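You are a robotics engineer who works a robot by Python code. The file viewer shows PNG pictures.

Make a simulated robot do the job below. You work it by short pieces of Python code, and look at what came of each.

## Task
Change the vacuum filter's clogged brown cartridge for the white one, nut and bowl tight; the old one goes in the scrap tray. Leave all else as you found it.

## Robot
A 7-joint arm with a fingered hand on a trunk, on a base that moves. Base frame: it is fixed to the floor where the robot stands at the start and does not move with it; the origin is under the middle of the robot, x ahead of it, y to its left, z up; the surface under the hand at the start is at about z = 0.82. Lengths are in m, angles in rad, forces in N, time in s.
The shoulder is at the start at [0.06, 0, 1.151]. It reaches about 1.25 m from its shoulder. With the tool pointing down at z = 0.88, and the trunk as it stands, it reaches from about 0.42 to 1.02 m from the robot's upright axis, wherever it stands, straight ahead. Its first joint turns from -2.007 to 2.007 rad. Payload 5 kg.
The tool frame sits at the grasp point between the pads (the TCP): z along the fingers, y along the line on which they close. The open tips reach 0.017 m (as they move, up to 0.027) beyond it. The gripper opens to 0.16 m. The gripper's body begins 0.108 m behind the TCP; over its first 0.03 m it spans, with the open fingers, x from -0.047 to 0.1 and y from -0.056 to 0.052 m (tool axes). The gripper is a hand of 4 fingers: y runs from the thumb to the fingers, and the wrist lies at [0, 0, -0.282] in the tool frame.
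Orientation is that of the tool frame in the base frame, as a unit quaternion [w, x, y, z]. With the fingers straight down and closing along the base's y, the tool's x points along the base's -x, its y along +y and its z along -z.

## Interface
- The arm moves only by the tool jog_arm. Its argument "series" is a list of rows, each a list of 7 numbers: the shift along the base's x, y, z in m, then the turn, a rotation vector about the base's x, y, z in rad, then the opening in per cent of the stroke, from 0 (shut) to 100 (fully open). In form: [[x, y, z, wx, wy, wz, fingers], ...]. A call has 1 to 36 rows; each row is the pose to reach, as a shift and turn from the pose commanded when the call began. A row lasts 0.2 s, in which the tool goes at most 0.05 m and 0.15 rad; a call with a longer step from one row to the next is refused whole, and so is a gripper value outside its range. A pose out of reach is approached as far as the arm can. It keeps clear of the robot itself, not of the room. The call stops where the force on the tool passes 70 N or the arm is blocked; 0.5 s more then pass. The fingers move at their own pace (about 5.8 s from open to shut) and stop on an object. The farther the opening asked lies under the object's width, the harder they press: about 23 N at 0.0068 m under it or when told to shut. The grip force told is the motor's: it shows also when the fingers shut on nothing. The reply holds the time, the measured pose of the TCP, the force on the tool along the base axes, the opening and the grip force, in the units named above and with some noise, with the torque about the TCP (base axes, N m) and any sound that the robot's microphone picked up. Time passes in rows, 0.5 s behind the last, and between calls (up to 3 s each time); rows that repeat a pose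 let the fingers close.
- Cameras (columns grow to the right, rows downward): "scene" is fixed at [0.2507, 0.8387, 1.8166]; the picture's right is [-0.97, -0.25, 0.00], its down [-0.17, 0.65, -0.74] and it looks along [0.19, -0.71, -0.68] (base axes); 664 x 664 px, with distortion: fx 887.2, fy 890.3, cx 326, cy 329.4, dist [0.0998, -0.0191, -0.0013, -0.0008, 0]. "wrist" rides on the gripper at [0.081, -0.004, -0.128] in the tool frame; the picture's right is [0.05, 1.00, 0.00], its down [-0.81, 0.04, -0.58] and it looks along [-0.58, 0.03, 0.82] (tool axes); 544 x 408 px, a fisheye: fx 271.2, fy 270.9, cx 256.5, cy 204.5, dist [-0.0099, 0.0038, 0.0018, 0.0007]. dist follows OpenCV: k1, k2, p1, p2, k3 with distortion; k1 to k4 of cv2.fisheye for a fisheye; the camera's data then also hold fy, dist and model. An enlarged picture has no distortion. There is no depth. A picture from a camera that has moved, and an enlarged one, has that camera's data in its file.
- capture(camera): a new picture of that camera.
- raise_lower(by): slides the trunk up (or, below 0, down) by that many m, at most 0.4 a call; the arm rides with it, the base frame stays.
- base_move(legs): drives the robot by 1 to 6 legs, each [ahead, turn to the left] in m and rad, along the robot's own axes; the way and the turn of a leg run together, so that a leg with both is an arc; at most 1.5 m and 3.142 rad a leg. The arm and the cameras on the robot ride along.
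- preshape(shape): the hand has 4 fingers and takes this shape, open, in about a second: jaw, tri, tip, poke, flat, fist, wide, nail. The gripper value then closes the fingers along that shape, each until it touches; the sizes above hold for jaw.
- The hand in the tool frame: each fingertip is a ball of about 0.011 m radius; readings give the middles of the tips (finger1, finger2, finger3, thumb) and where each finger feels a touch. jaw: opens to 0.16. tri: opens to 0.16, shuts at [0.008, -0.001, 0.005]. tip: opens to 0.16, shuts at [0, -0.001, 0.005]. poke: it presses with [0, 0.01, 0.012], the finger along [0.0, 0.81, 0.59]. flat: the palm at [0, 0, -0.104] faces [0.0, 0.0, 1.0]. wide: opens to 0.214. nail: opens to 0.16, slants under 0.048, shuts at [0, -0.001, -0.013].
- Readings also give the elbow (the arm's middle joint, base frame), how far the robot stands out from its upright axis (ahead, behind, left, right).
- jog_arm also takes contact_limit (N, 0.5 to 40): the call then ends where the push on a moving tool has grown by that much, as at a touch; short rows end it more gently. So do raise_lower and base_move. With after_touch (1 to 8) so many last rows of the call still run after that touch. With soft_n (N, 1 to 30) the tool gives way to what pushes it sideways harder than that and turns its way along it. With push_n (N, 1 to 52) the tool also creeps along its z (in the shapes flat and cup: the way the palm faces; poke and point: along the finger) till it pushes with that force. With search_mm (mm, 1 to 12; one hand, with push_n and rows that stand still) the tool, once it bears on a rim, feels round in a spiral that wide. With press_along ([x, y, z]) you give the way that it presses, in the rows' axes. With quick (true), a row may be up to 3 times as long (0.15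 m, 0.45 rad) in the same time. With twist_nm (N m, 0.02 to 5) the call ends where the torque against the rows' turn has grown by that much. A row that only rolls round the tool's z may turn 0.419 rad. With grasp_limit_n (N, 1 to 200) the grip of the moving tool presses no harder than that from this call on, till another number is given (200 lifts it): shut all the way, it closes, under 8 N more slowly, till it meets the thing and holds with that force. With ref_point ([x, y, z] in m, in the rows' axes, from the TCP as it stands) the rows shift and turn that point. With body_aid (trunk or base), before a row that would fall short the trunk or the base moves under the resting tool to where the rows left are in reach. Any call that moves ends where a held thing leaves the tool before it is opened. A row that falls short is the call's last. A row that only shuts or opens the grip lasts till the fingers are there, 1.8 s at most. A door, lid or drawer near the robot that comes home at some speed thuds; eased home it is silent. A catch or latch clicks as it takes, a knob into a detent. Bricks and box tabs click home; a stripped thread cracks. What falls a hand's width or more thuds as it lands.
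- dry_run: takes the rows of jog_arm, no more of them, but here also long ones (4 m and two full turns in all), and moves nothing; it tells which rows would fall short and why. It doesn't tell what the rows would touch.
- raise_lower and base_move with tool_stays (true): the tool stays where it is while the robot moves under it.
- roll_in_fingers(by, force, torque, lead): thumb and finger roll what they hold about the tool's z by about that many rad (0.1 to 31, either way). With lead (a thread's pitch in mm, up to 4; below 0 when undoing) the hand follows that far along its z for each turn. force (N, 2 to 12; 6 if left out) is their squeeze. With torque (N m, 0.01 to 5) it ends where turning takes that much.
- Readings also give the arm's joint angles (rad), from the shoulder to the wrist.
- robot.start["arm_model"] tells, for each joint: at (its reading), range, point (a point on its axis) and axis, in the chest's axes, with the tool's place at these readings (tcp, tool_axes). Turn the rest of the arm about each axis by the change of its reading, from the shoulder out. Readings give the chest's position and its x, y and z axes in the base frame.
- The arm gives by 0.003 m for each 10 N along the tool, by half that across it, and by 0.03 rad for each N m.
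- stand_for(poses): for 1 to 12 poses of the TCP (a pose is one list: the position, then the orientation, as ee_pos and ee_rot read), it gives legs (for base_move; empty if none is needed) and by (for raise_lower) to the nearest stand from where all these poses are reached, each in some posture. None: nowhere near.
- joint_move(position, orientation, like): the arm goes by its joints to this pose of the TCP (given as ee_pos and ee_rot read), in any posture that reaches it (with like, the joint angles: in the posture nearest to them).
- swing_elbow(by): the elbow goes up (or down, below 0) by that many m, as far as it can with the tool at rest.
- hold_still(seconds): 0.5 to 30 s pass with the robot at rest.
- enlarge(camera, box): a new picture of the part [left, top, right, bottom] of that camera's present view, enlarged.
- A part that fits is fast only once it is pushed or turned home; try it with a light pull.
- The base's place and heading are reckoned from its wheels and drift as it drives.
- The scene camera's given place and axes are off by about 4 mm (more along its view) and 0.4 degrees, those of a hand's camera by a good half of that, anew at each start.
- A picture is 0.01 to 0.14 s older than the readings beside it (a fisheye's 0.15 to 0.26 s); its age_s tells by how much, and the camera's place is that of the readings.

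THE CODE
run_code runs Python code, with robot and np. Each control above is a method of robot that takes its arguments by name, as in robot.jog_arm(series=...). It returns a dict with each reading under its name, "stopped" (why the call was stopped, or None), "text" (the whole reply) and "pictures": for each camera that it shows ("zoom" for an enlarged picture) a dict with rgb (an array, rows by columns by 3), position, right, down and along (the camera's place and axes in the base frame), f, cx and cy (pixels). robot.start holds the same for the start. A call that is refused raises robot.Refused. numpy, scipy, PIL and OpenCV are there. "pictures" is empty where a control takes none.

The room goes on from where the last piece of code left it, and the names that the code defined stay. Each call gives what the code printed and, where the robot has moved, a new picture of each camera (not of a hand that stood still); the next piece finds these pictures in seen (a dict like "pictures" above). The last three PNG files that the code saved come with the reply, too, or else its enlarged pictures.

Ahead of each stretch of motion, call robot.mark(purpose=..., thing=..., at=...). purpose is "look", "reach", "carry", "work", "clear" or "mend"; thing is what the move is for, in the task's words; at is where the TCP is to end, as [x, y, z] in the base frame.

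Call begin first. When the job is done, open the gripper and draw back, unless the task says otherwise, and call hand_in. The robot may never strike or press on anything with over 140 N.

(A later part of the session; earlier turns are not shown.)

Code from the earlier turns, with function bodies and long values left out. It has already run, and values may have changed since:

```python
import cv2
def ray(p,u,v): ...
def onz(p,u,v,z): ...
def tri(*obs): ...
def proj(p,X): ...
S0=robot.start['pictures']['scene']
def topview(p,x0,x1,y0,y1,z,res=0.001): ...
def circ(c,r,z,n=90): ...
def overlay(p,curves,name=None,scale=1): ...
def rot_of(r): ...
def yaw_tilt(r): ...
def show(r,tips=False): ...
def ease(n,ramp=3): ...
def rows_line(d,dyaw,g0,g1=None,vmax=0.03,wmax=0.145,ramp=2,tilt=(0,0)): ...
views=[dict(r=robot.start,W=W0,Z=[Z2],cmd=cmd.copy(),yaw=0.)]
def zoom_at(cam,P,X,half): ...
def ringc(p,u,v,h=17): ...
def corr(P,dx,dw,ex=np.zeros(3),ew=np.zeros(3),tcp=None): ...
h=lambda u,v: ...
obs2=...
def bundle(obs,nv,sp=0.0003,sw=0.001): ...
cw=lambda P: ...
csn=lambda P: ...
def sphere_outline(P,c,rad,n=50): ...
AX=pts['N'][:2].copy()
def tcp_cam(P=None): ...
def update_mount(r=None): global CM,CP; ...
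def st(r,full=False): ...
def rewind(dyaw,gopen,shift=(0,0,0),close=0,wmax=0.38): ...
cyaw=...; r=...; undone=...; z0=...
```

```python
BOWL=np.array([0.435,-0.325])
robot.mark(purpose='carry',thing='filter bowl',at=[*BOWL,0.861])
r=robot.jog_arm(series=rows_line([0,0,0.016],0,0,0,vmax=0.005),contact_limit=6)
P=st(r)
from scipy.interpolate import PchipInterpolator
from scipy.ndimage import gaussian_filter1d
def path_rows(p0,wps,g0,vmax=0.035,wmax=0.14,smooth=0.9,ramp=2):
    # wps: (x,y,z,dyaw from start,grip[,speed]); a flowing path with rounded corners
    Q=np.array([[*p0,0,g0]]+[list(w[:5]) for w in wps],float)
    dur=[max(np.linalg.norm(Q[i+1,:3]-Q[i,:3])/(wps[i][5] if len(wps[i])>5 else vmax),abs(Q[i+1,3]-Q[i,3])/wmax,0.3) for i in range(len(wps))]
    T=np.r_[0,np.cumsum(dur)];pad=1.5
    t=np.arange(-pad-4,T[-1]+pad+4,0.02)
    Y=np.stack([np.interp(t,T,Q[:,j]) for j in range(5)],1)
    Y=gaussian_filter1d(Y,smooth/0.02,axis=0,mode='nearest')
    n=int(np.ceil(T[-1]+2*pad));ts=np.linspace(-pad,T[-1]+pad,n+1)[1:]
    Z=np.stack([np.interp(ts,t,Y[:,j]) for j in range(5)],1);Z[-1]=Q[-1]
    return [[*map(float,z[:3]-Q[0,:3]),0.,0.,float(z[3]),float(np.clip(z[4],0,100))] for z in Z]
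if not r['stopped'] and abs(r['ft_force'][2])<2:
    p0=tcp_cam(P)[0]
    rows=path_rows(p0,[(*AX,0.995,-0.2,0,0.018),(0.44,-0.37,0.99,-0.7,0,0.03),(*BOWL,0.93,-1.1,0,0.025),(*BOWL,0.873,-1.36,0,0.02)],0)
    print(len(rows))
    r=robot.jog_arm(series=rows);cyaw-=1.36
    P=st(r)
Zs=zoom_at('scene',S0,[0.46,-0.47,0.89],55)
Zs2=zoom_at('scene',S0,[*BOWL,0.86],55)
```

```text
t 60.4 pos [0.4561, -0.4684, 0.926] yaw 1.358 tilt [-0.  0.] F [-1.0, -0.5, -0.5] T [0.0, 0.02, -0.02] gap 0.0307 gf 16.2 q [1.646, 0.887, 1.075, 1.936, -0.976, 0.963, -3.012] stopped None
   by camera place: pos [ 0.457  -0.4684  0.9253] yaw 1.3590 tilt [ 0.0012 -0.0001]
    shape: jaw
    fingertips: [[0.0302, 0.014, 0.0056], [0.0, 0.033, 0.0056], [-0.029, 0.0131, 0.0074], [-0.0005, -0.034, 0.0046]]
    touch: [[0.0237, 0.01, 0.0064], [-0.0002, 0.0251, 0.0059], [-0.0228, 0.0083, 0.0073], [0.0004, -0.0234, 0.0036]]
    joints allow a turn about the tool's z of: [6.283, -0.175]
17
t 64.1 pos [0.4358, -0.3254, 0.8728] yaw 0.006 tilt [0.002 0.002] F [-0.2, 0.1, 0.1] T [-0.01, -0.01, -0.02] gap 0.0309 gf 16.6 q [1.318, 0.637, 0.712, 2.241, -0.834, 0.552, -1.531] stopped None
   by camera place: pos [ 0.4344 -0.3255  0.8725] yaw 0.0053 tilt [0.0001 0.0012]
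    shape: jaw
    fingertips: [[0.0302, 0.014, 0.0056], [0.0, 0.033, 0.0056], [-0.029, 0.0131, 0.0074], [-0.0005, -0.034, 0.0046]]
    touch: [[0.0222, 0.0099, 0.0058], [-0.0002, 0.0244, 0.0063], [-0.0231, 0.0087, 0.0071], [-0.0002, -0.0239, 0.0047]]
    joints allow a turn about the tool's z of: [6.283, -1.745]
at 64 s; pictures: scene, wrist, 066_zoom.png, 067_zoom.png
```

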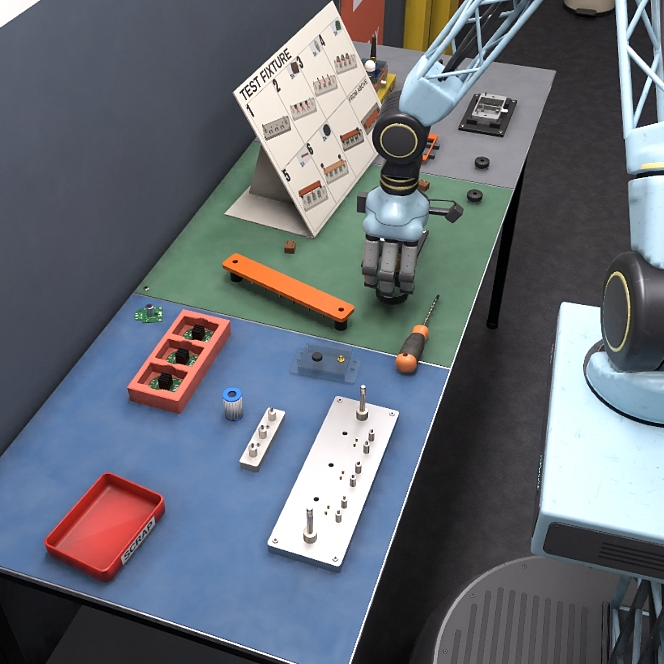

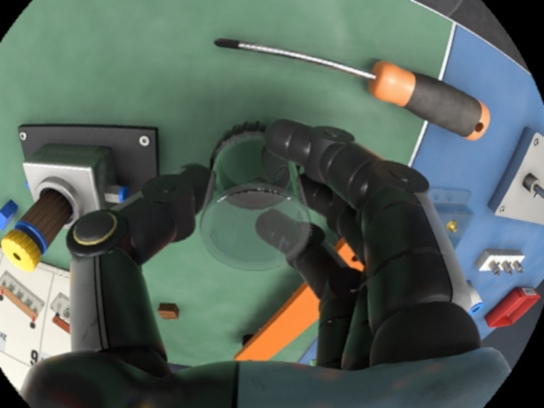

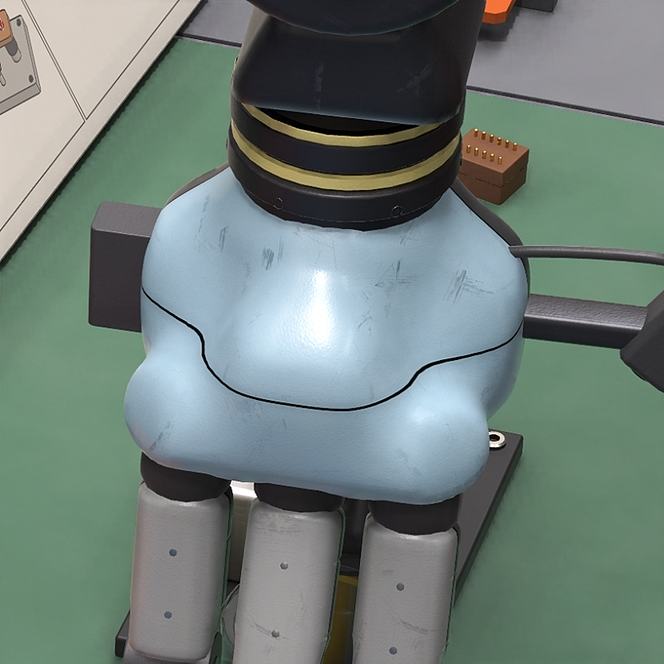

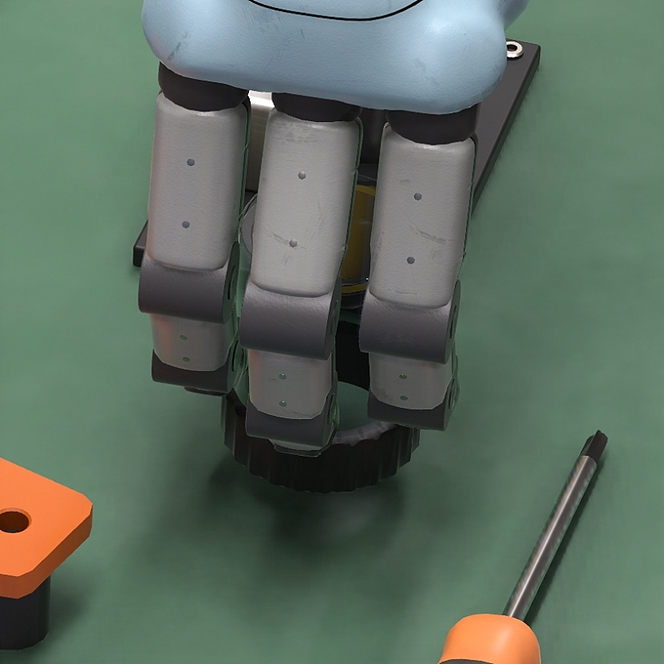

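```python
r=robot.jog_arm(series=[[0,0,-0.003*(i+1),0,0,0,0] for i in range(7)],contact_limit=2.5)
P=st(r);bowl_tcp=tcp_cam(P)[0]
Z31=zoom_at('wrist',P,[*AX,0.87],75);views.append(dict(r=r,W=P,Z=[Z31]))
Zbowl_held=robot.enlarge(camera='wrist',box=[180,100,330,280])['pictures']['zoom']
if r['stopped']:
    robot.mark(purpose='clear',thing='filter bowl',at=[0.445,-0.39,0.985])
    rows=[[0,0,0,0,0,0,45]]+path_rows(bowl_tcp,[(*bowl_tcp[:2],0.93,0,62,0.025),(0.44,-0.35,0.975,-0.4,72,0.03),(0.445,-0.39,0.985,-0.8,80)],45)
    r=robot.jog_arm(series=rows);cyaw-=0.8
    st(r)
    robot.mark(purpose='reach',thing='filter nut',at=[*AX,0.924])
    r=robot.preshape(shape='tip')
    P=st(r)
    Z41=zoom_at('wrist',P,[*AX,0.87],75);views.append(dict(r=r,W=P,Z=[Z41]))
```

```text
t 66.0 pos [0.4337, -0.3265, 0.8589] yaw -0.004 tilt [0. 0.] F [-1.3, -0.1, 0.8] T [0.0, 0.01, 0.01] gap 0.0308 gf 18.6 q [1.29, 0.658, 0.675, 2.241, -0.862, 0.525, -1.501] stopped stopped in row 7: the force on the tool changed by as much as was asked; the commanded pose now lies on the row's line, as far along as the tool got
   by camera place: pos [ 0.4343 -0.3273  0.8584] yaw -0.0037 tilt [0.002  0.0009]
    shape: jaw
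    fingertips: [[0.0302, 0.014, 0.0056], [0.0, 0.033, 0.0056], [-0.029, 0.0131, 0.0074], [-0.0005, -0.034, 0.0046]]
    touch: [[0.0226, 0.0103, 0.0059], [0.0003, 0.0247, 0.006], [-0.0229, 0.0092, 0.0069], [-0.0005, -0.0244, 0.0035]]
    joints allow a turn about the tool's z of: [6.283, -1.745]
    stopped in row 7: the force on the tool changed by as much as was asked; the commanded pose now lies on the row's line, as far along as the tool got
t 70.9 pos [0.4454, -0.388, 0.9841] yaw -0.803 tilt [ 0.0029 -0.0034] F [-0.5, -0.1, 0.2] T [-0.01, -0.02, -0.02] gap 0.1247 gf 0.1 q [1.381, 0.471, 0.71, 2.086, -0.447, 0.738, -1.154] stopped None
   by camera place: pos [ 0.4458 -0.3895  0.9853] yaw -0.8021 tilt [ 0.0045 -0.0048]
    shape: jaw
    fingertips: [[0.03, 0.0746, 0.0069], [0.0003, 0.0739, 0.0074], [-0.0308, 0.0733, 0.007], [0.0003, -0.0762, 0.0056]]
    joints allow a turn about the tool's z of: [5.585, -2.443]
t 71.8 pos [0.4454, -0.3878, 0.984] yaw -0.801 tilt [ 0.0029 -0.0034] F [-0.8, -0.3, 0.7] T [0.01, -0.01, -0.01] gap 0.159 gf 0.1 q [1.381, 0.471, 0.712, 2.086, -0.449, 0.738, -1.155] stopped None
   by camera place: pos [ 0.4457 -0.3892  0.9852] yaw -0.8006 tilt [ 0.0041 -0.0048]
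    shape: tip
    fingertips: [[0.0303, 0.1205, -0.0105], [-0.0005, 0.0903, 0.0059], [-0.0296, 0.121, -0.0103], [-0.0001, -0.092, 0.0036]]
at 72 s; pictures: scene, wrist, 071_zoom.png, 072_zoom.png, 077_zoom.png
```

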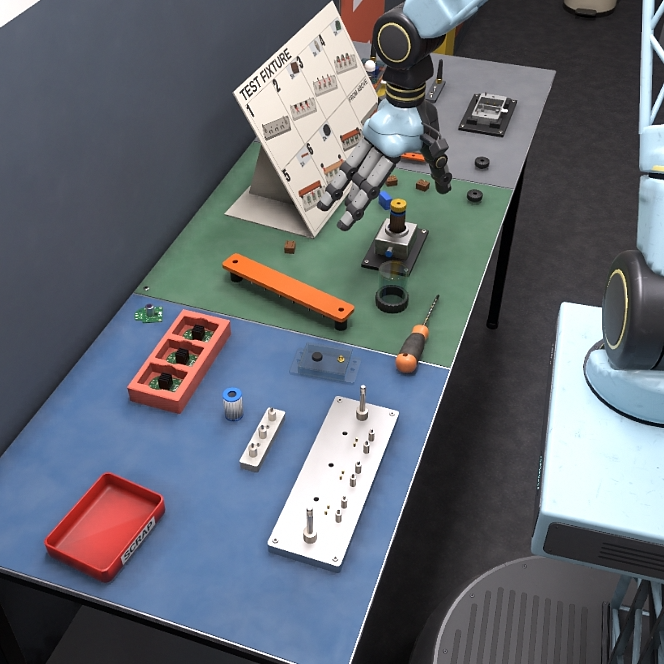

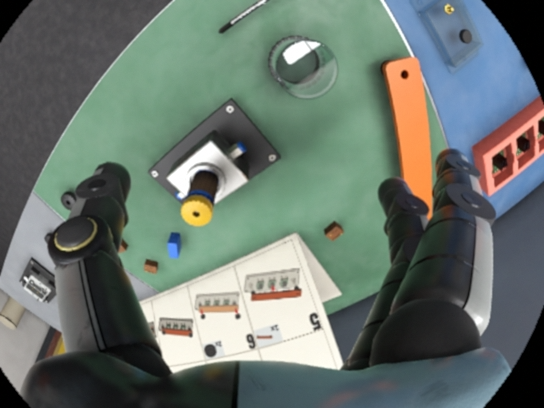

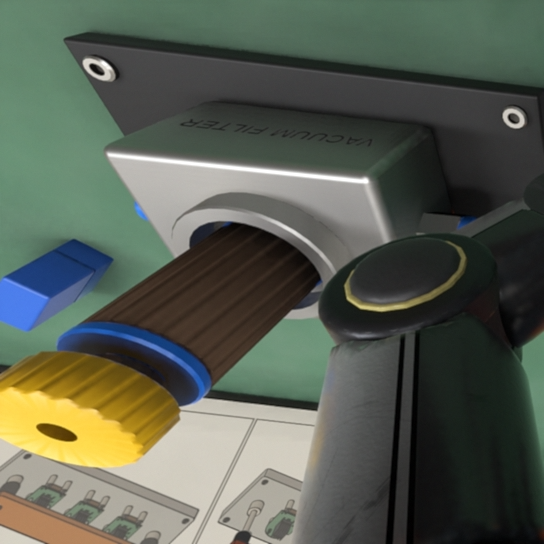

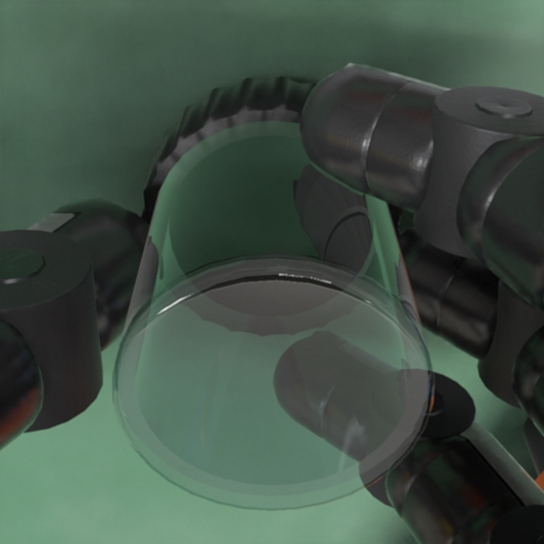

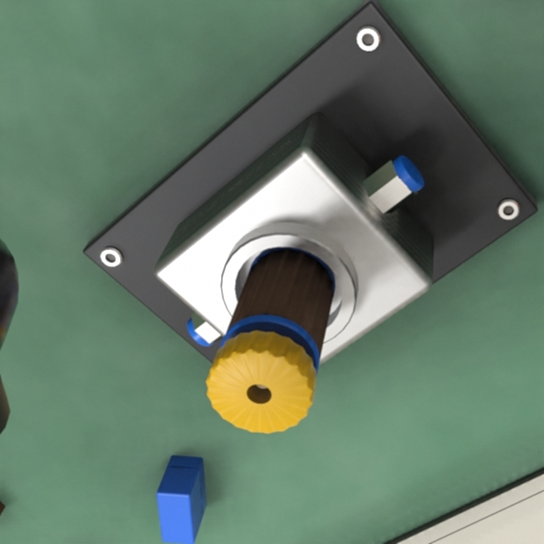

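```python
Zs3=zoom_at('scene',S0,[0.46,-0.47,0.88],50)
obs3=list(obs2)
for vi,P_,d in [(3,Z31,dict(A=(99,69),B=(514,117))),(4,Z41,dict(A=(110,257),B=(368,39),C=(508,209)))]:
    for k,uv in d.items():
        q=ringc(P_,*uv,h=20 if vi==3 else 15);print(vi,k,uv,np.round(q,1));obs3.append((vi,P_,k,*q,0.7))
obs3+=[(3,Z31,'N',56.5,432,1),(4,Z41,'N',258.7,393.3,1)]
cal,pts=bundle(obs3,5)
N=pts['N'];AX=N[:2].copy();zn=N[2]
cs=[circ(AX,0.0145,zn,40),circ(AX,0.0145,zn-0.010,40),circ(AX,0.014,zn-0.016,40),circ(AX,0.0215,zn-0.055,60),circ(AX,0.017,zn-0.055,60),circ(AX,0.0215,zn-0.062,60)]
overlay(csn(Zs3),cs,'o1.png',1.5);overlay(cw(Z31),cs,'o2.png',1.5);overlay(cw(Z41),cs,'o3.png',1.5);
```

```text
3 A (99, 69) [97.7 68.5]
3 B (514, 117) [513.2 117.9]
4 A (110, 257) [110.2 257.5]
4 B (368, 39) [367.4  39.2]
4 C (508, 209) [508.1 210. ]
cost 61.58564097215112 53
wrist [ 0.001   0.0001  0.0011 -0.0005  0.0015 -0.0013] [0.0004 0.0014 0.002  0.0013 0.0016 0.0019]
scene [-0.0016 -0.0026  0.0012  0.0051  0.0023  0.0049] [0.0032 0.0033 0.0045 0.0022 0.002  0.0026]
[[ 0.0002 -0.0001 -0.0002 -0.     -0.0002 -0.0015]
 [-0.0002 -0.0001  0.0002 -0.0003  0.0003  0.0003]
 [ 0.0001 -0.0001  0.0002 -0.0005 -0.0004  0.0028]
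 [-0.0001  0.      0.      0.     -0.0002 -0.0007]
 [-0.      0.0003 -0.0002  0.0007 -0.     -0.0008]]
A [ 0.4148 -0.528   0.8321] [0.0003 0.0003 0.0025]
B [ 0.4253 -0.4045  0.8321] [0.0002 0.0002 0.0025]
C [ 0.4991 -0.4109  0.8321] [0.0002 0.0002 0.0025]
D [ 0.4884 -0.5344  0.8321] [0.0003 0.0003 0.0025]
K [ 0.3383 -0.6673  0.8358] [0.0008 0.0014 0.0029]
N [ 0.4569 -0.4695  0.9254] [0.0002 0.0002 0.0024]
O1 [ 0.7158 -0.3187  0.8582] [0.0012 0.0011 0.0027]
O2 [ 0.5055 -0.2413  0.8594] [0.0007 0.001  0.0025]
T [ 0.3595 -0.3543  0.8281] [0.0009 0.0009 0.0028]
at 72 s; pictures: o1.png, o2.png, o3.png
```

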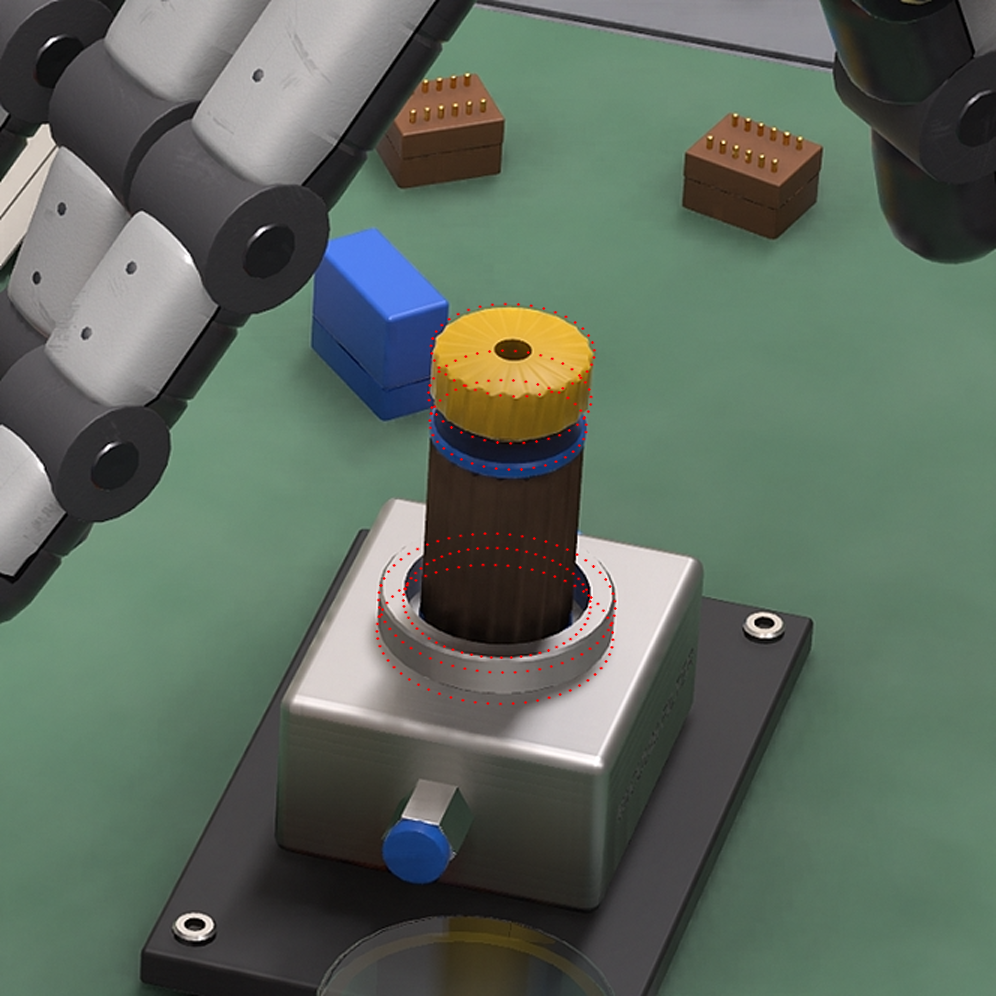

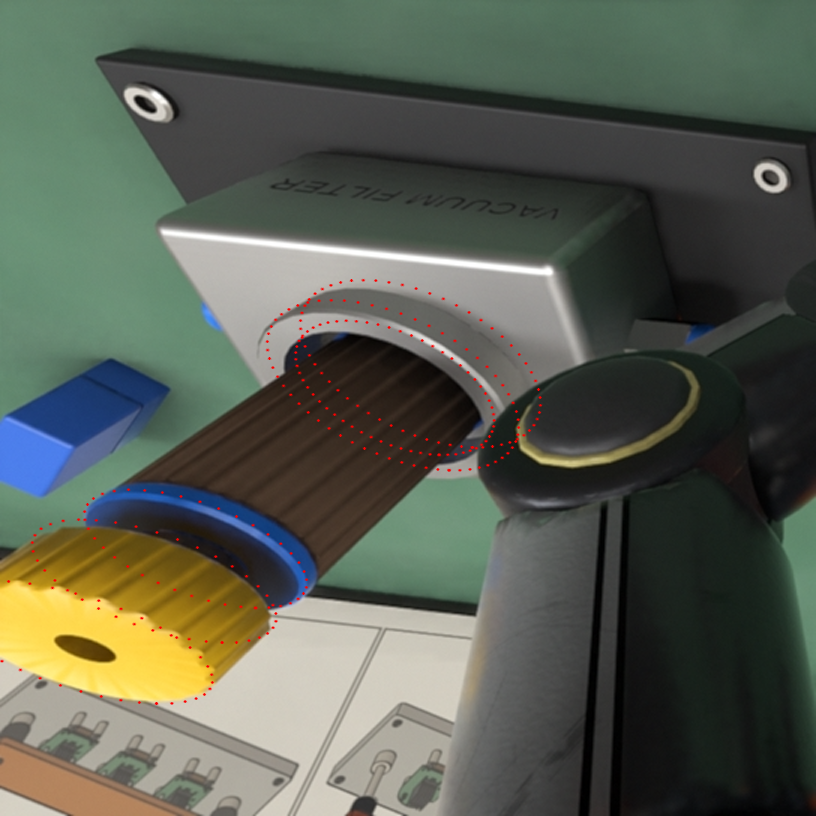

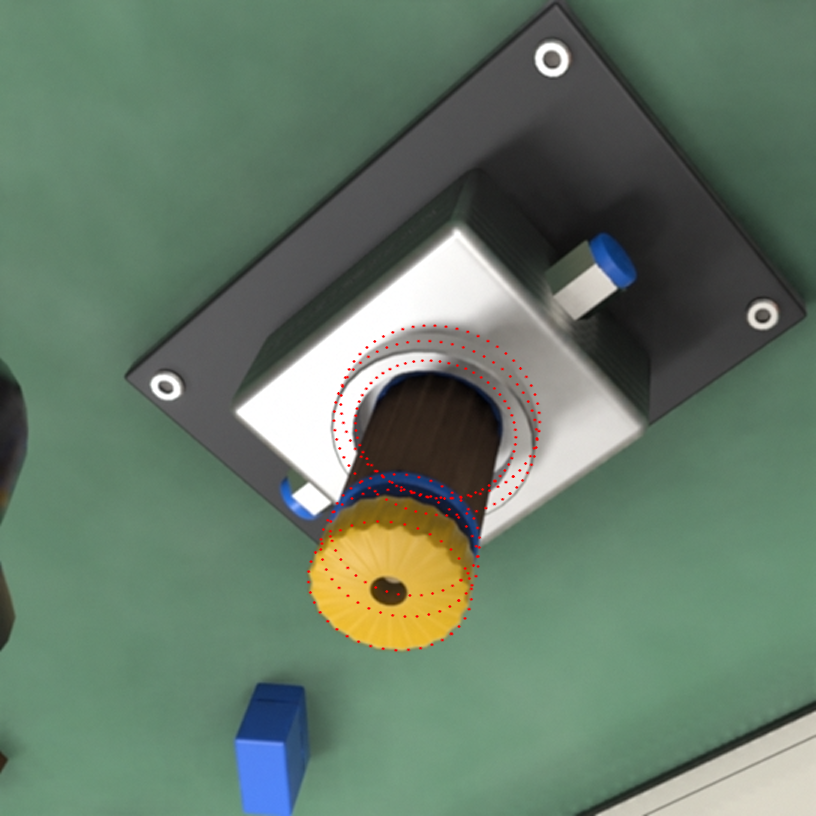

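```python
p0=np.array([0.4455,-0.3888,0.9848])
robot.mark(purpose='reach',thing='filter nut',at=[*AX,0.925])
rows=path_rows(p0,[(0.455,-0.455,0.972,-2.6,45),(*AX,0.955,-3.5,30),(*AX,0.925,-4.15,27,0.008)],100,wmax=0.146)
print(len(rows))
r=robot.jog_arm(series=rows);cyaw-=4.15
P=st(r);print(cyaw)
Zs=zoom_at('scene',S0,[0.46,-0.47,0.91],50)
Zb=robot.enlarge(camera='wrist',box=[195,120,315,240])['pictures']['zoom']
```

```text
32
t 78.7 pos [0.4569, -0.4691, 0.9247] yaw 1.334 tilt [-0.0012  0.0016] F [-0.3, -0.4, -0.1] T [0.02, 0.02, -0.03] gap 0.0426 gf 0.1 q [0.621, 0.585, -0.312, 1.936, 0.279, 0.663, 2.272] stopped None
   by camera place: pos [ 0.4566 -0.4702  0.924 ] yaw 1.3340 tilt [0.002  0.0018]
    shape: tip
    fingertips: [[0.0302, 0.1245, -0.0145], [-0.0002, 0.0314, 0.0069], [-0.0307, 0.1201, -0.0104], [0.0003, -0.0341, 0.004]]
    joints allow a turn about the tool's z of: [1.396, -6.283]
-4.950000000000001
at 79 s; pictures: scene, wrist, 082_zoom.png, 083_zoom.png
```

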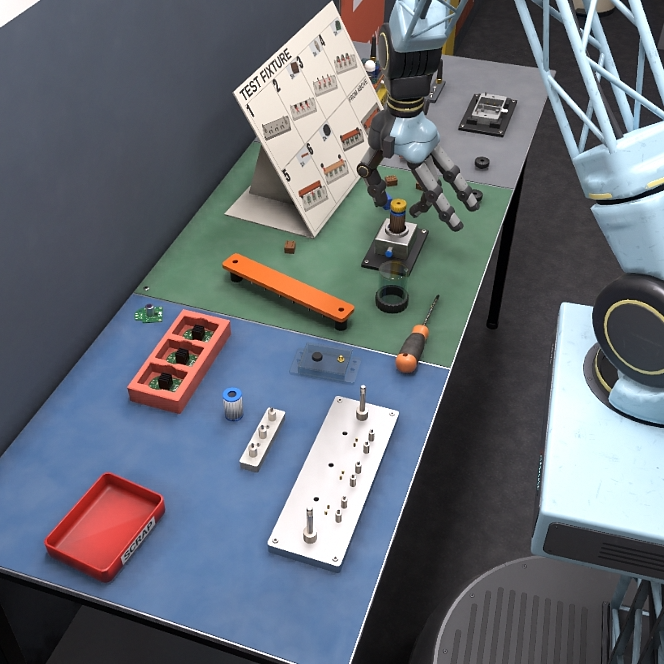

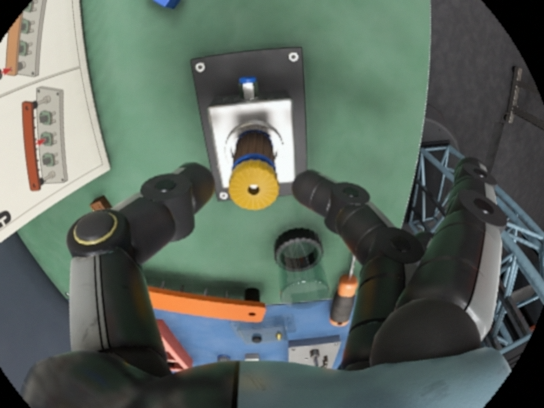

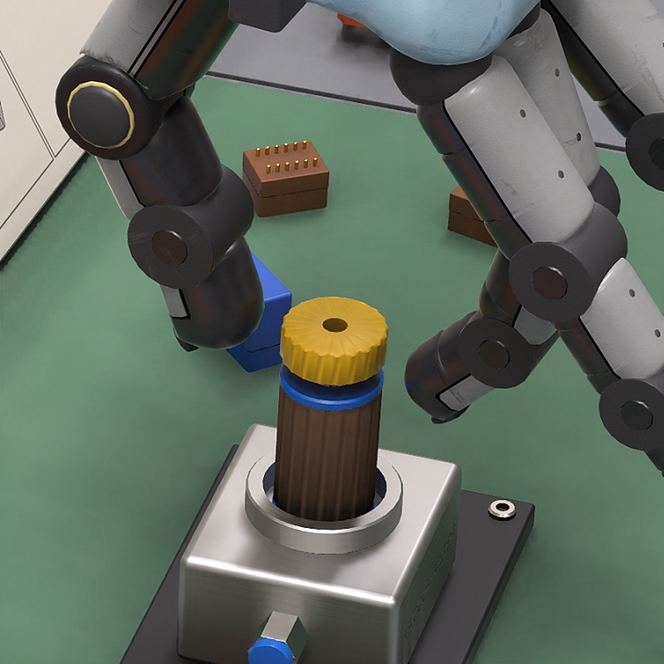

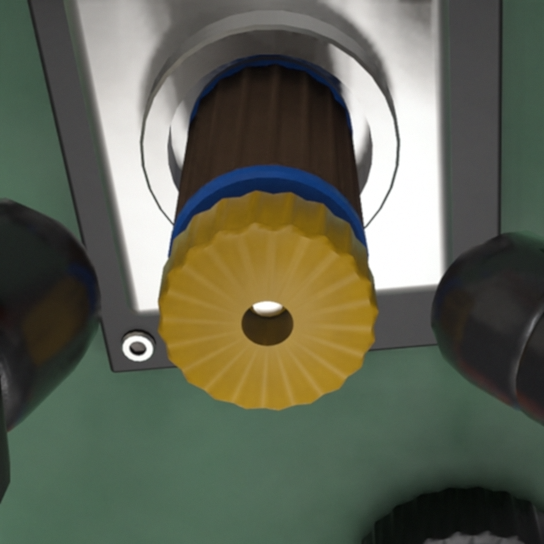

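```python
views.append(dict(r=r,W=P,Z=[Zb]));Znut_scene0=Zs
robot.mark(purpose='work',thing='filter nut',at=[*AX,0.927])
r=robot.jog_arm(series=[[0,0,0,0,0,0,0]]);st(r)
Za=robot.enlarge(camera='wrist',box=[195,120,315,240])['pictures']['zoom']
rows=[[0,0,0,0,0,a,0] for a in (0.04,0.11,0.22,0.37,0.57)]+[[0,0,0,0,0,0.57+q[5],0] for q in rows_line([0,0,0],2.5,0,0,wmax=0.32,ramp=1)]
r=robot.jog_arm(series=rows,push_n=2.5,press_along=[0,0,1],twist_nm=1.0);cyaw+=3.07;nut_undone=3.07
P=st(r)
Zs=zoom_at('scene',S0,[0.46,-0.47,0.91],50)
Zb=robot.enlarge(camera='wrist',box=[195,120,315,240])['pictures']['zoom']
```

```text
t 80.4 pos [0.4568, -0.4691, 0.9243] yaw 1.334 tilt [-0.0012  0.0016] F [-0.7, -1.6, 0.0] T [0.03, 0.07, -0.07] gap 0.0221 gf 22.8 q [0.62, 0.586, -0.312, 1.934, 0.279, 0.665, 2.274] stopped None
   by camera place: pos [ 0.4567 -0.4701  0.9236] yaw 1.3333 tilt [0.0022 0.0029]
    mean force: [-0.11, -0.08, -0.19]
    shape: tip
    fingertips: [[0.0302, 0.1093, -0.0028], [0.0005, 0.0209, 0.0061], [-0.0301, 0.1082, -0.0019], [-0.0004, -0.0224, 0.0035]]
    touch: [-, [0.0006, 0.014, 0.0057], -, [-0.001, -0.0137, 0.0045]]
    joints allow a turn about the tool's z of: [1.396, -6.283]
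t 84.4 pos [0.4567, -0.4689, 0.9251] yaw -1.876 tilt [0. 0.] F [-2.4, 1.3, -0.8] T [-0.02, -0.03, -0.03] gap 0.0216 gf 22.9 q [1.175, 0.595, 0.387, 1.937, -0.347, 0.674, -0.267] stopped None
   by camera place: pos [ 0.4565 -0.4689  0.9251] yaw -1.8759 tilt [ 0.0008 -0.0008]
    shape: tip
    fingertips: [[0.03, 0.0942, 0.0047], [0.0005, 0.0209, 0.0061], [-0.0296, 0.0963, 0.0037], [-0.0004, -0.0224, 0.0035]]
    touch: [-, [0.001, 0.0141, 0.0066], -, [-0.0008, -0.014, 0.0043]]
    joints allow a turn about the tool's z of: [4.538, -3.316]
at 84 s; pictures: scene, wrist, 087_zoom.png, 090_zoom.png, 091_zoom.png
```

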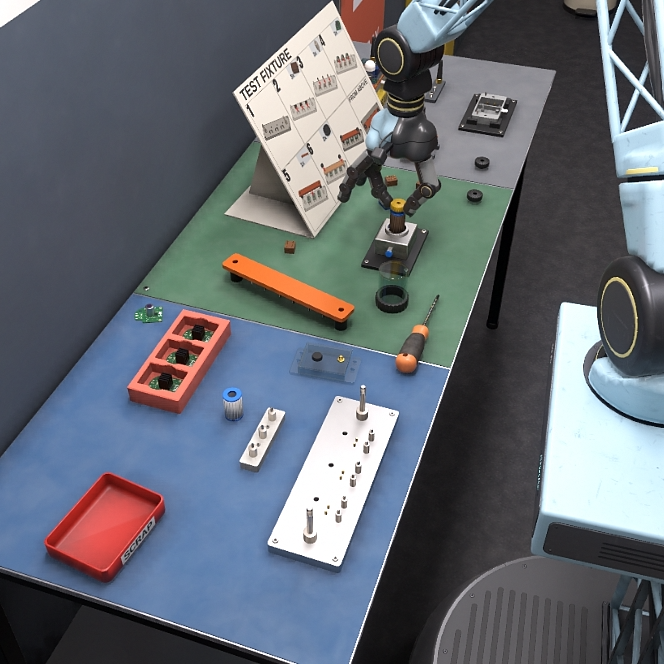

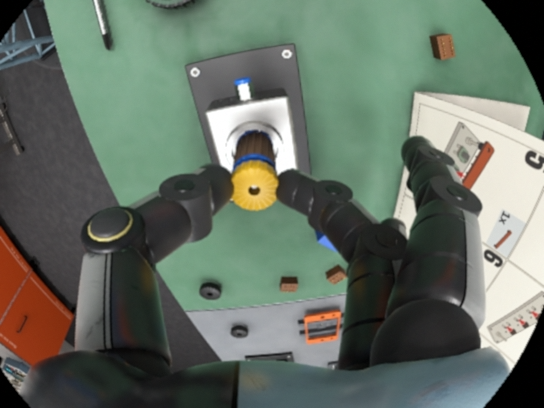

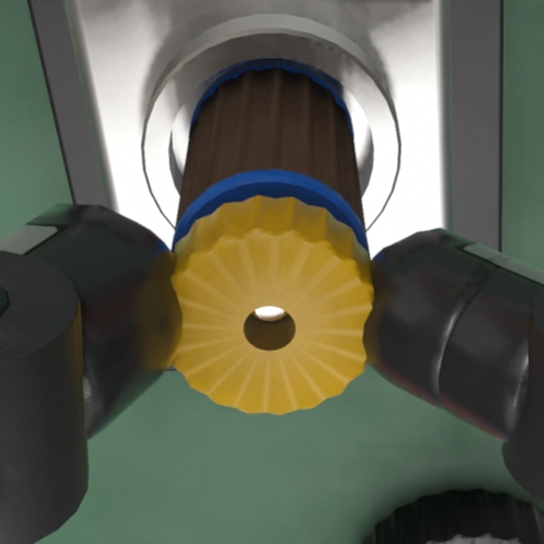

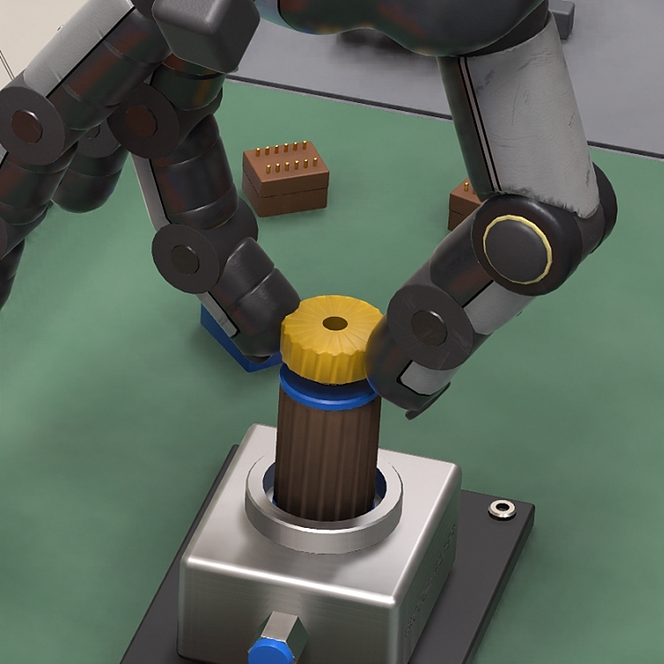

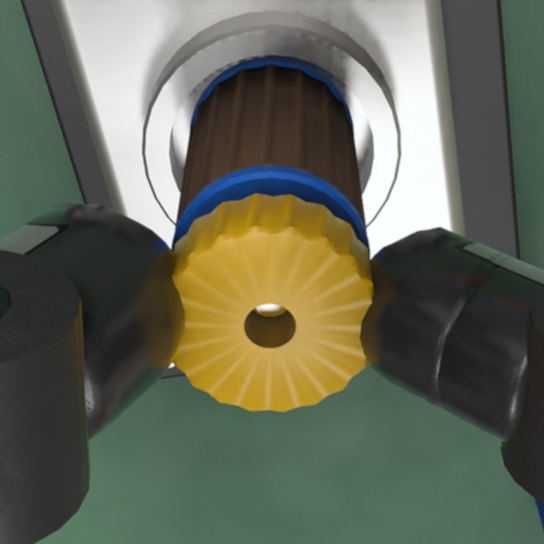

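```python
def nut_hole(Zs):
    # dark hole within the yellow top
    im=Zs['rgb'].astype(float);y=((im[...,0]>110)&(im[...,1]>80)&(im[...,2]<0.5*im[...,1])).astype(np.uint8)
    cs,hi=cv2.findContours(y,cv2.RETR_CCOMP,cv2.CHAIN_APPROX_NONE)
    hs=[c for c,h_ in zip(cs,hi[0]) if h_[3]>=0 and 120<cv2.contourArea(c)<600]
    if not hs:return None
    return np.array(cv2.fitEllipse(min(hs,key=lambda c:c[:,0,1].mean()))[0])
h0=nut_hole(Znut_scene0);dv=(proj(csn(Znut_scene0),N+[0,0,0.001])-proj(csn(Znut_scene0),N))[0];print(h0,dv)
def nut_rise():
    global Zs
    Zs=zoom_at('scene',S0,[0.46,-0.47,0.91],50);h_=nut_hole(Zs)
    return None if h_ is None else (h_-h0)[1]/dv[1]
def undo(a,pull=3):
    global r,cyaw,nut_undone,P
    r=robot.jog_arm(series=rows_line([0,0,0],a,0,0,wmax=0.34),push_n=pull,press_along=[0,0,1],twist_nm=0.8);cyaw+=a;nut_undone+=a
    P=st(r);k=nut_rise();print('UNDONE turns',nut_undone/2/np.pi,'rise mm',k);return k
def regrip_nut(a):
    global r,cyaw,P
    p=tcp_cam(P)[0];zc=p[2]-r['ft_force'][2]*0.0003
    dz=float(np.clip(0.9245+nut_undone/2/np.pi*0.001-zc,-0.002,0.001))
    r=robot.jog_arm(series=rewind(-a,24,(0,0,dz)));cyaw-=a;P=st(r)
k=undo(3.0)
if k is not None and k<1.5 and not r['stopped']:
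    regrip_nut(6.3)
    k=undo(6.3)
Zb=robot.enlarge(camera='wrist',box=[195,120,315,240])['pictures']['zoom']
```

```text
[334.0362 325.1423] [ 0.1974 -3.1369]
t 87.9 pos [0.4577, -0.4694, 0.9256] yaw 1.120 tilt [0.0061 0.0015] F [0.9, 2.1, -1.3] T [0.05, 0.03, -0.04] gap 0.0214 gf 22.7 q [1.609, 0.841, 1.011, 1.93, -0.911, 0.923, -2.819] stopped None
   by camera place: pos [ 0.4559 -0.4696  0.9249] yaw 1.1190 tilt [0.0062 0.0036]
    shape: tip
    fingertips: [[0.03, 0.0942, 0.0047], [0.0005, 0.0209, 0.0061], [-0.0296, 0.0963, 0.0037], [-0.0004, -0.0224, 0.0035]]
    touch: [-, [0.0005, 0.0138, 0.0064], -, [-0.0006, -0.0128, 0.0038]]
    joints allow a turn about the tool's z of: [6.283, -0.349]
UNDONE turns 0.9660705045678047 rise mm 1.2867501261885097
t 94.8 pos [0.4559, -0.4683, 0.9269] yaw 1.107 tilt [ 0.0038 -0.0023] F [-1.3, 0.9, -0.1] T [0.04, 0.06, -0.03] gap 0.0235 gf 23.2 q [0.475, 0.618, -0.504, 1.934, 0.454, 0.707, 2.353] stopped None
   by camera place: pos [ 0.457  -0.4686  0.9268] yaw 1.1047 tilt [ 0.0057 -0.0029]
    shape: tip
    fingertips: [[0.0301, 0.1104, -0.0026], [0.0005, 0.0209, 0.0061], [-0.0296, 0.1091, -0.0035], [-0.0003, -0.0232, 0.0031]]
    touch: [-, [0.0007, 0.0129, 0.0059], -, [-0.001, -0.0142, 0.0028]]
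    joints allow a turn about the tool's z of: [1.222, -6.283]
t 101.3 pos [0.4566, -0.4686, 0.9281] yaw 1.122 tilt [0.004  0.0049] F [-3.9, 2.1, -1.4] T [0.02, 0.05, -0.01] gap 0.022 gf 22.9 q [1.555, 0.784, 0.925, 1.93, -0.826, 0.873, -2.88] stopped None
   by camera place: pos [ 0.4569 -0.4694  0.929 ] yaw 1.1218 tilt [0.0045 0.005 ]
    shape: tip
    fingertips: [[0.0301, 0.0951, 0.004], [0.0005, 0.0209, 0.0061], [-0.0296, 0.0937, 0.0047], [-0.0003, -0.0232, 0.0031]]
    touch: [-, [0.0003, 0.0132, 0.0051], -, [-0.0005, -0.0141, 0.0053]]
    joints allow a turn about the tool's z of: [6.283, -0.349]
UNDONE turns 1.9687466460467455 rise mm 2.0998670885794235
at 101 s; pictures: scene, wrist, 095_zoom.png, 100_zoom.png, 101_zoom.png
```

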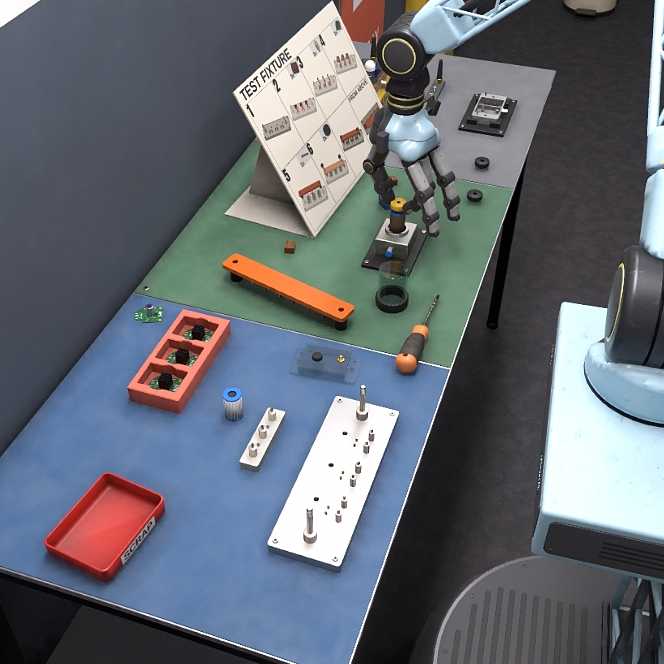

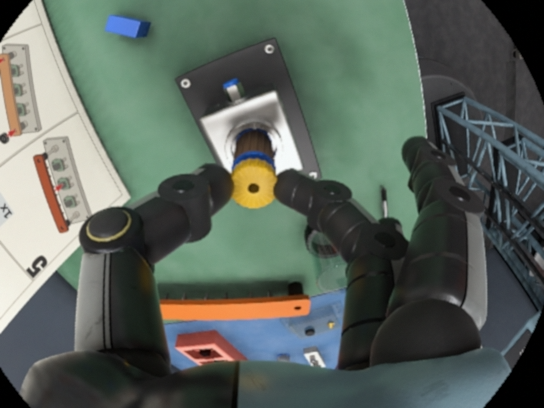

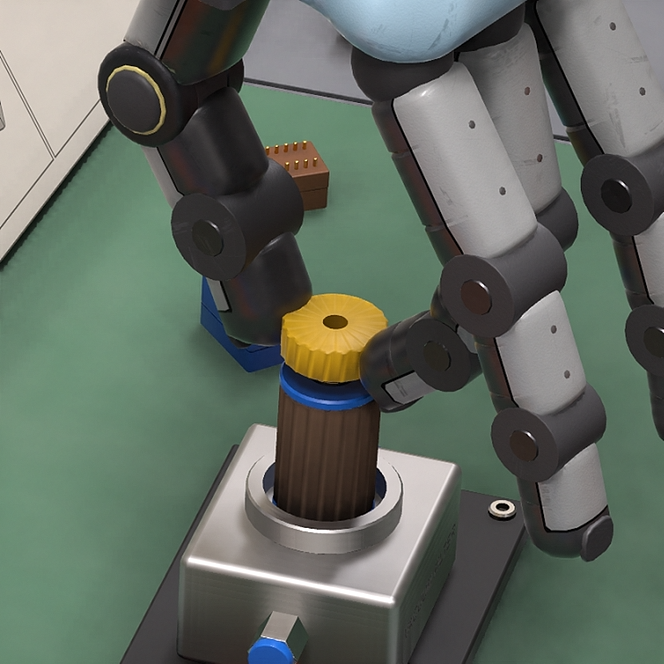

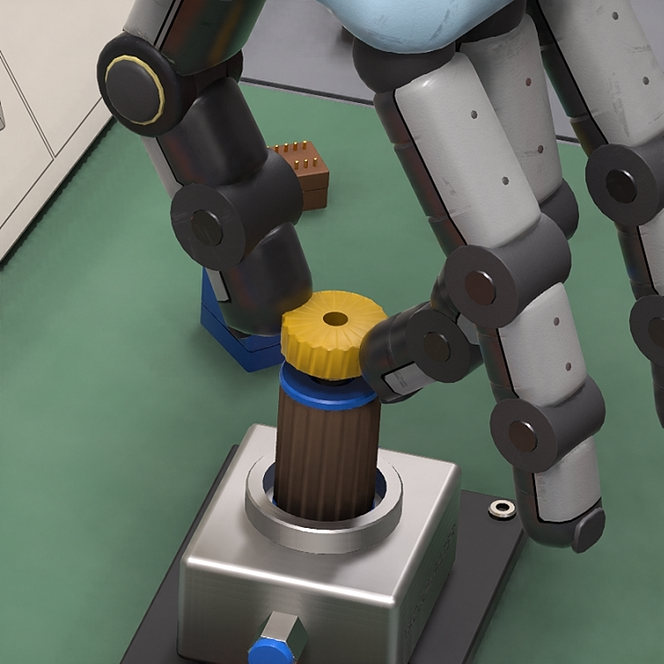

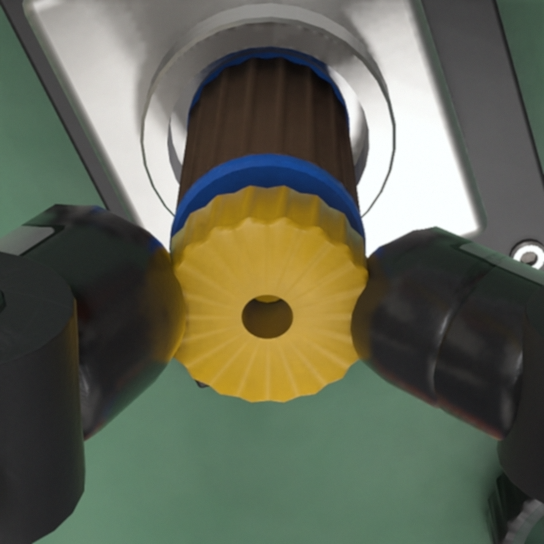

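```python
def regrip_nut(a,dxy=(0,0)):
    global r,cyaw,P
    p=tcp_cam(P)[0];zc=p[2]-r['ft_force'][2]*0.0003
    dz=float(np.clip(0.9243+nut_undone/2/np.pi*0.001-zc,-0.003,0.001))
    r=robot.jog_arm(series=rewind(-a,24,(*dxy,dz)));cyaw-=a;P=st(r)
regrip_nut(6.9,(-0.0004,0.0002))
k=undo(6.95)
Zb=robot.enlarge(camera='wrist',box=[195,120,315,240])['pictures']['zoom']
```

```text
t 109.4 pos [0.457, -0.4679, 0.9268] yaw 0.504 tilt [0.0019 0.0005] F [-0.7, 1.1, -0.6] T [0.03, 0.01, 0.05] gap 0.0231 gf 22.5 q [0.291, 0.702, -0.756, 1.934, 0.681, 0.784, 2.77] stopped None
   by camera place: pos [ 0.4577 -0.4692  0.9272] yaw 0.5037 tilt [ 0.0022 -0.0013]
    shape: tip
    fingertips: [[0.0302, 0.1108, -0.0038], [0.0005, 0.0209, 0.0061], [-0.0301, 0.1103, -0.0033], [-0.0003, -0.0232, 0.0031]]
    touch: [-, [0.0002, 0.0142, 0.006], -, [-0.0001, -0.0131, 0.0032]]
    joints allow a turn about the tool's z of: [0.524, -6.283]
t 116.6 pos [0.4575, -0.4678, 0.9281] yaw 1.169 tilt [0.0039 0.005 ] F [-1.1, 0.9, -2.9] T [0.03, 0.05, -0.05] gap 0.0229 gf 23.0 q [1.515, 0.747, 0.86, 1.932, -0.768, 0.838, -2.972] stopped None
   by camera place: pos [ 0.4561 -0.4689  0.9282] yaw 1.1685 tilt [0.0025 0.0058]
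    shape: tip
    fingertips: [[0.0305, 0.098, 0.0041], [0.0005, 0.0209, 0.0061], [-0.0299, 0.0946, 0.0056], [-0.0003, -0.0232, 0.0031]]
    touch: [-, [0.0001, 0.014, 0.0059], -, [0.0003, -0.0134, 0.0033]]
    joints allow a turn about the tool's z of: [6.283, -0.349]
UNDONE turns 3.074873500535418 rise mm 3.227669333942095
at 117 s; pictures: scene, wrist, 107_zoom.png, 108_zoom.png
```

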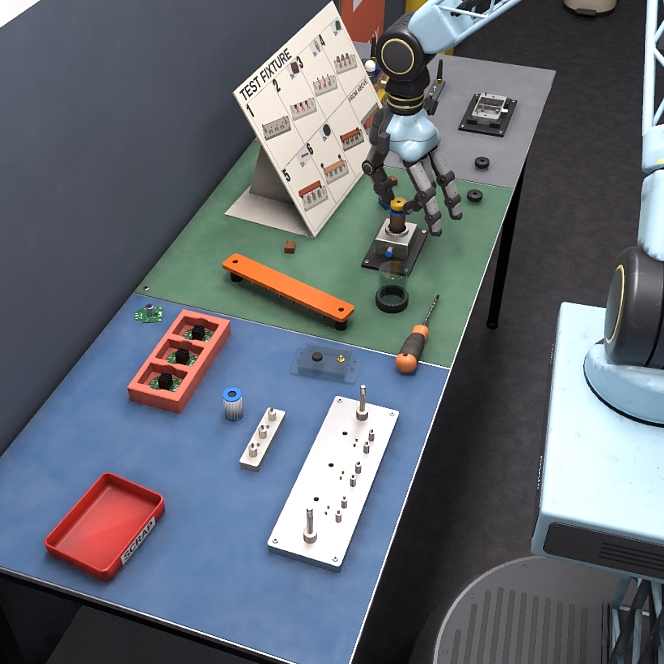

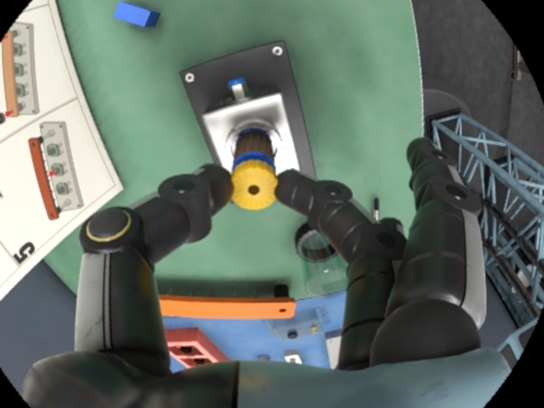

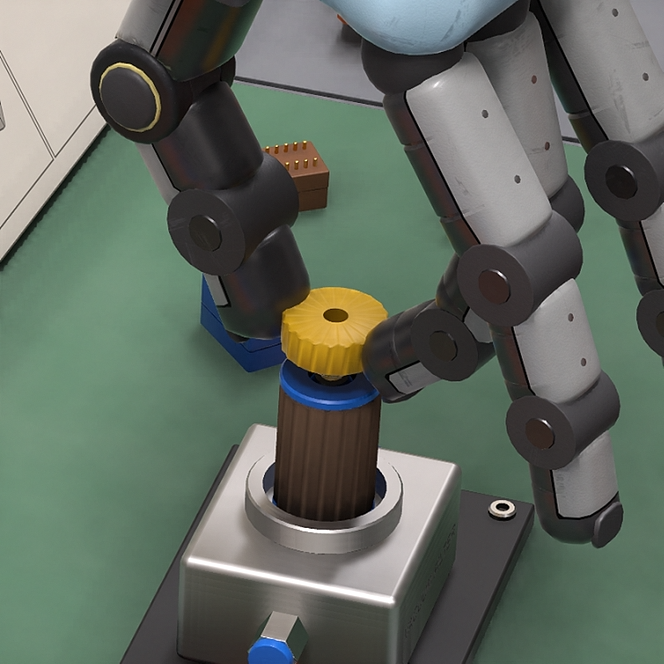

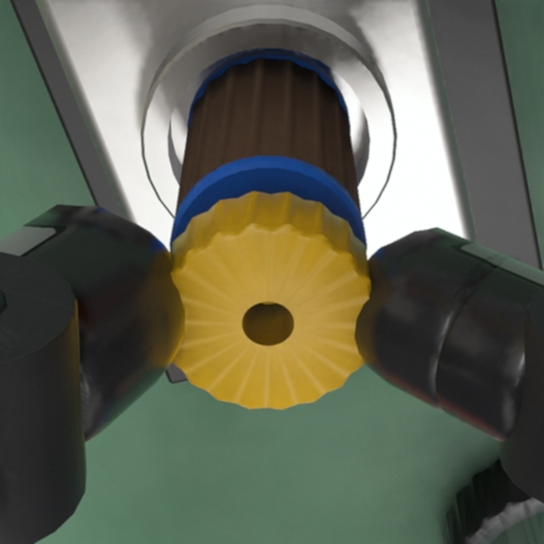

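```python
regrip_nut(6.4)
k=undo(6.4)
Zb=robot.enlarge(camera='wrist',box=[195,120,315,240])['pictures']['zoom']
```

```text
t 123.3 pos [0.4565, -0.4698, 0.9275] yaw 1.054 tilt [0.0062 0.0013] F [-0.3, 0.7, 0.4] T [-0.01, 0.05, 0.03] gap 0.0226 gf 23.0 q [0.372, 0.66, -0.644, 1.93, 0.578, 0.747, 2.302] stopped None
   by camera place: pos [ 0.4577 -0.4707  0.9274] yaw 1.0540 tilt [0.0064 0.0023]
    shape: tip
    fingertips: [[0.0301, 0.114, -0.0058], [0.0, 0.0221, 0.0052], [-0.031, 0.1123, -0.0059], [-0.0001, -0.0221, 0.0034]]
    touch: [-, [-0.0009, 0.014, 0.0057], -, [0.0007, -0.0132, 0.004]]
    joints allow a turn about the tool's z of: [1.047, -6.283]
t 130.1 pos [0.4582, -0.4699, 0.9315] yaw 1.169 tilt [-0.  0.] F [-1.1, 1.2, 0.0] T [0.02, 0.03, -0.03] gap 0.0214 gf 22.9 q [1.513, 0.738, 0.855, 1.93, -0.759, 0.833, -2.983] stopped None
   by camera place: pos [ 0.4571 -0.4713  0.9309] yaw 1.1707 tilt [-0.0013  0.0017]
    shape: tip
    fingertips: [[0.0303, 0.0958, 0.0037], [-0.0001, 0.021, 0.0071], [-0.0298, 0.0954, 0.0048], [-0.0001, -0.0221, 0.0034]]
    touch: [-, [-0.0017, 0.0143, 0.0058], -, [0.0013, -0.0139, 0.0032]]
    joints allow a turn about the tool's z of: [6.283, -0.349]
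UNDONE turns 4.093465136323548 rise mm 8.054448912182334
at 130 s; pictures: scene, wrist, 114_zoom.png, 115_zoom.png
```

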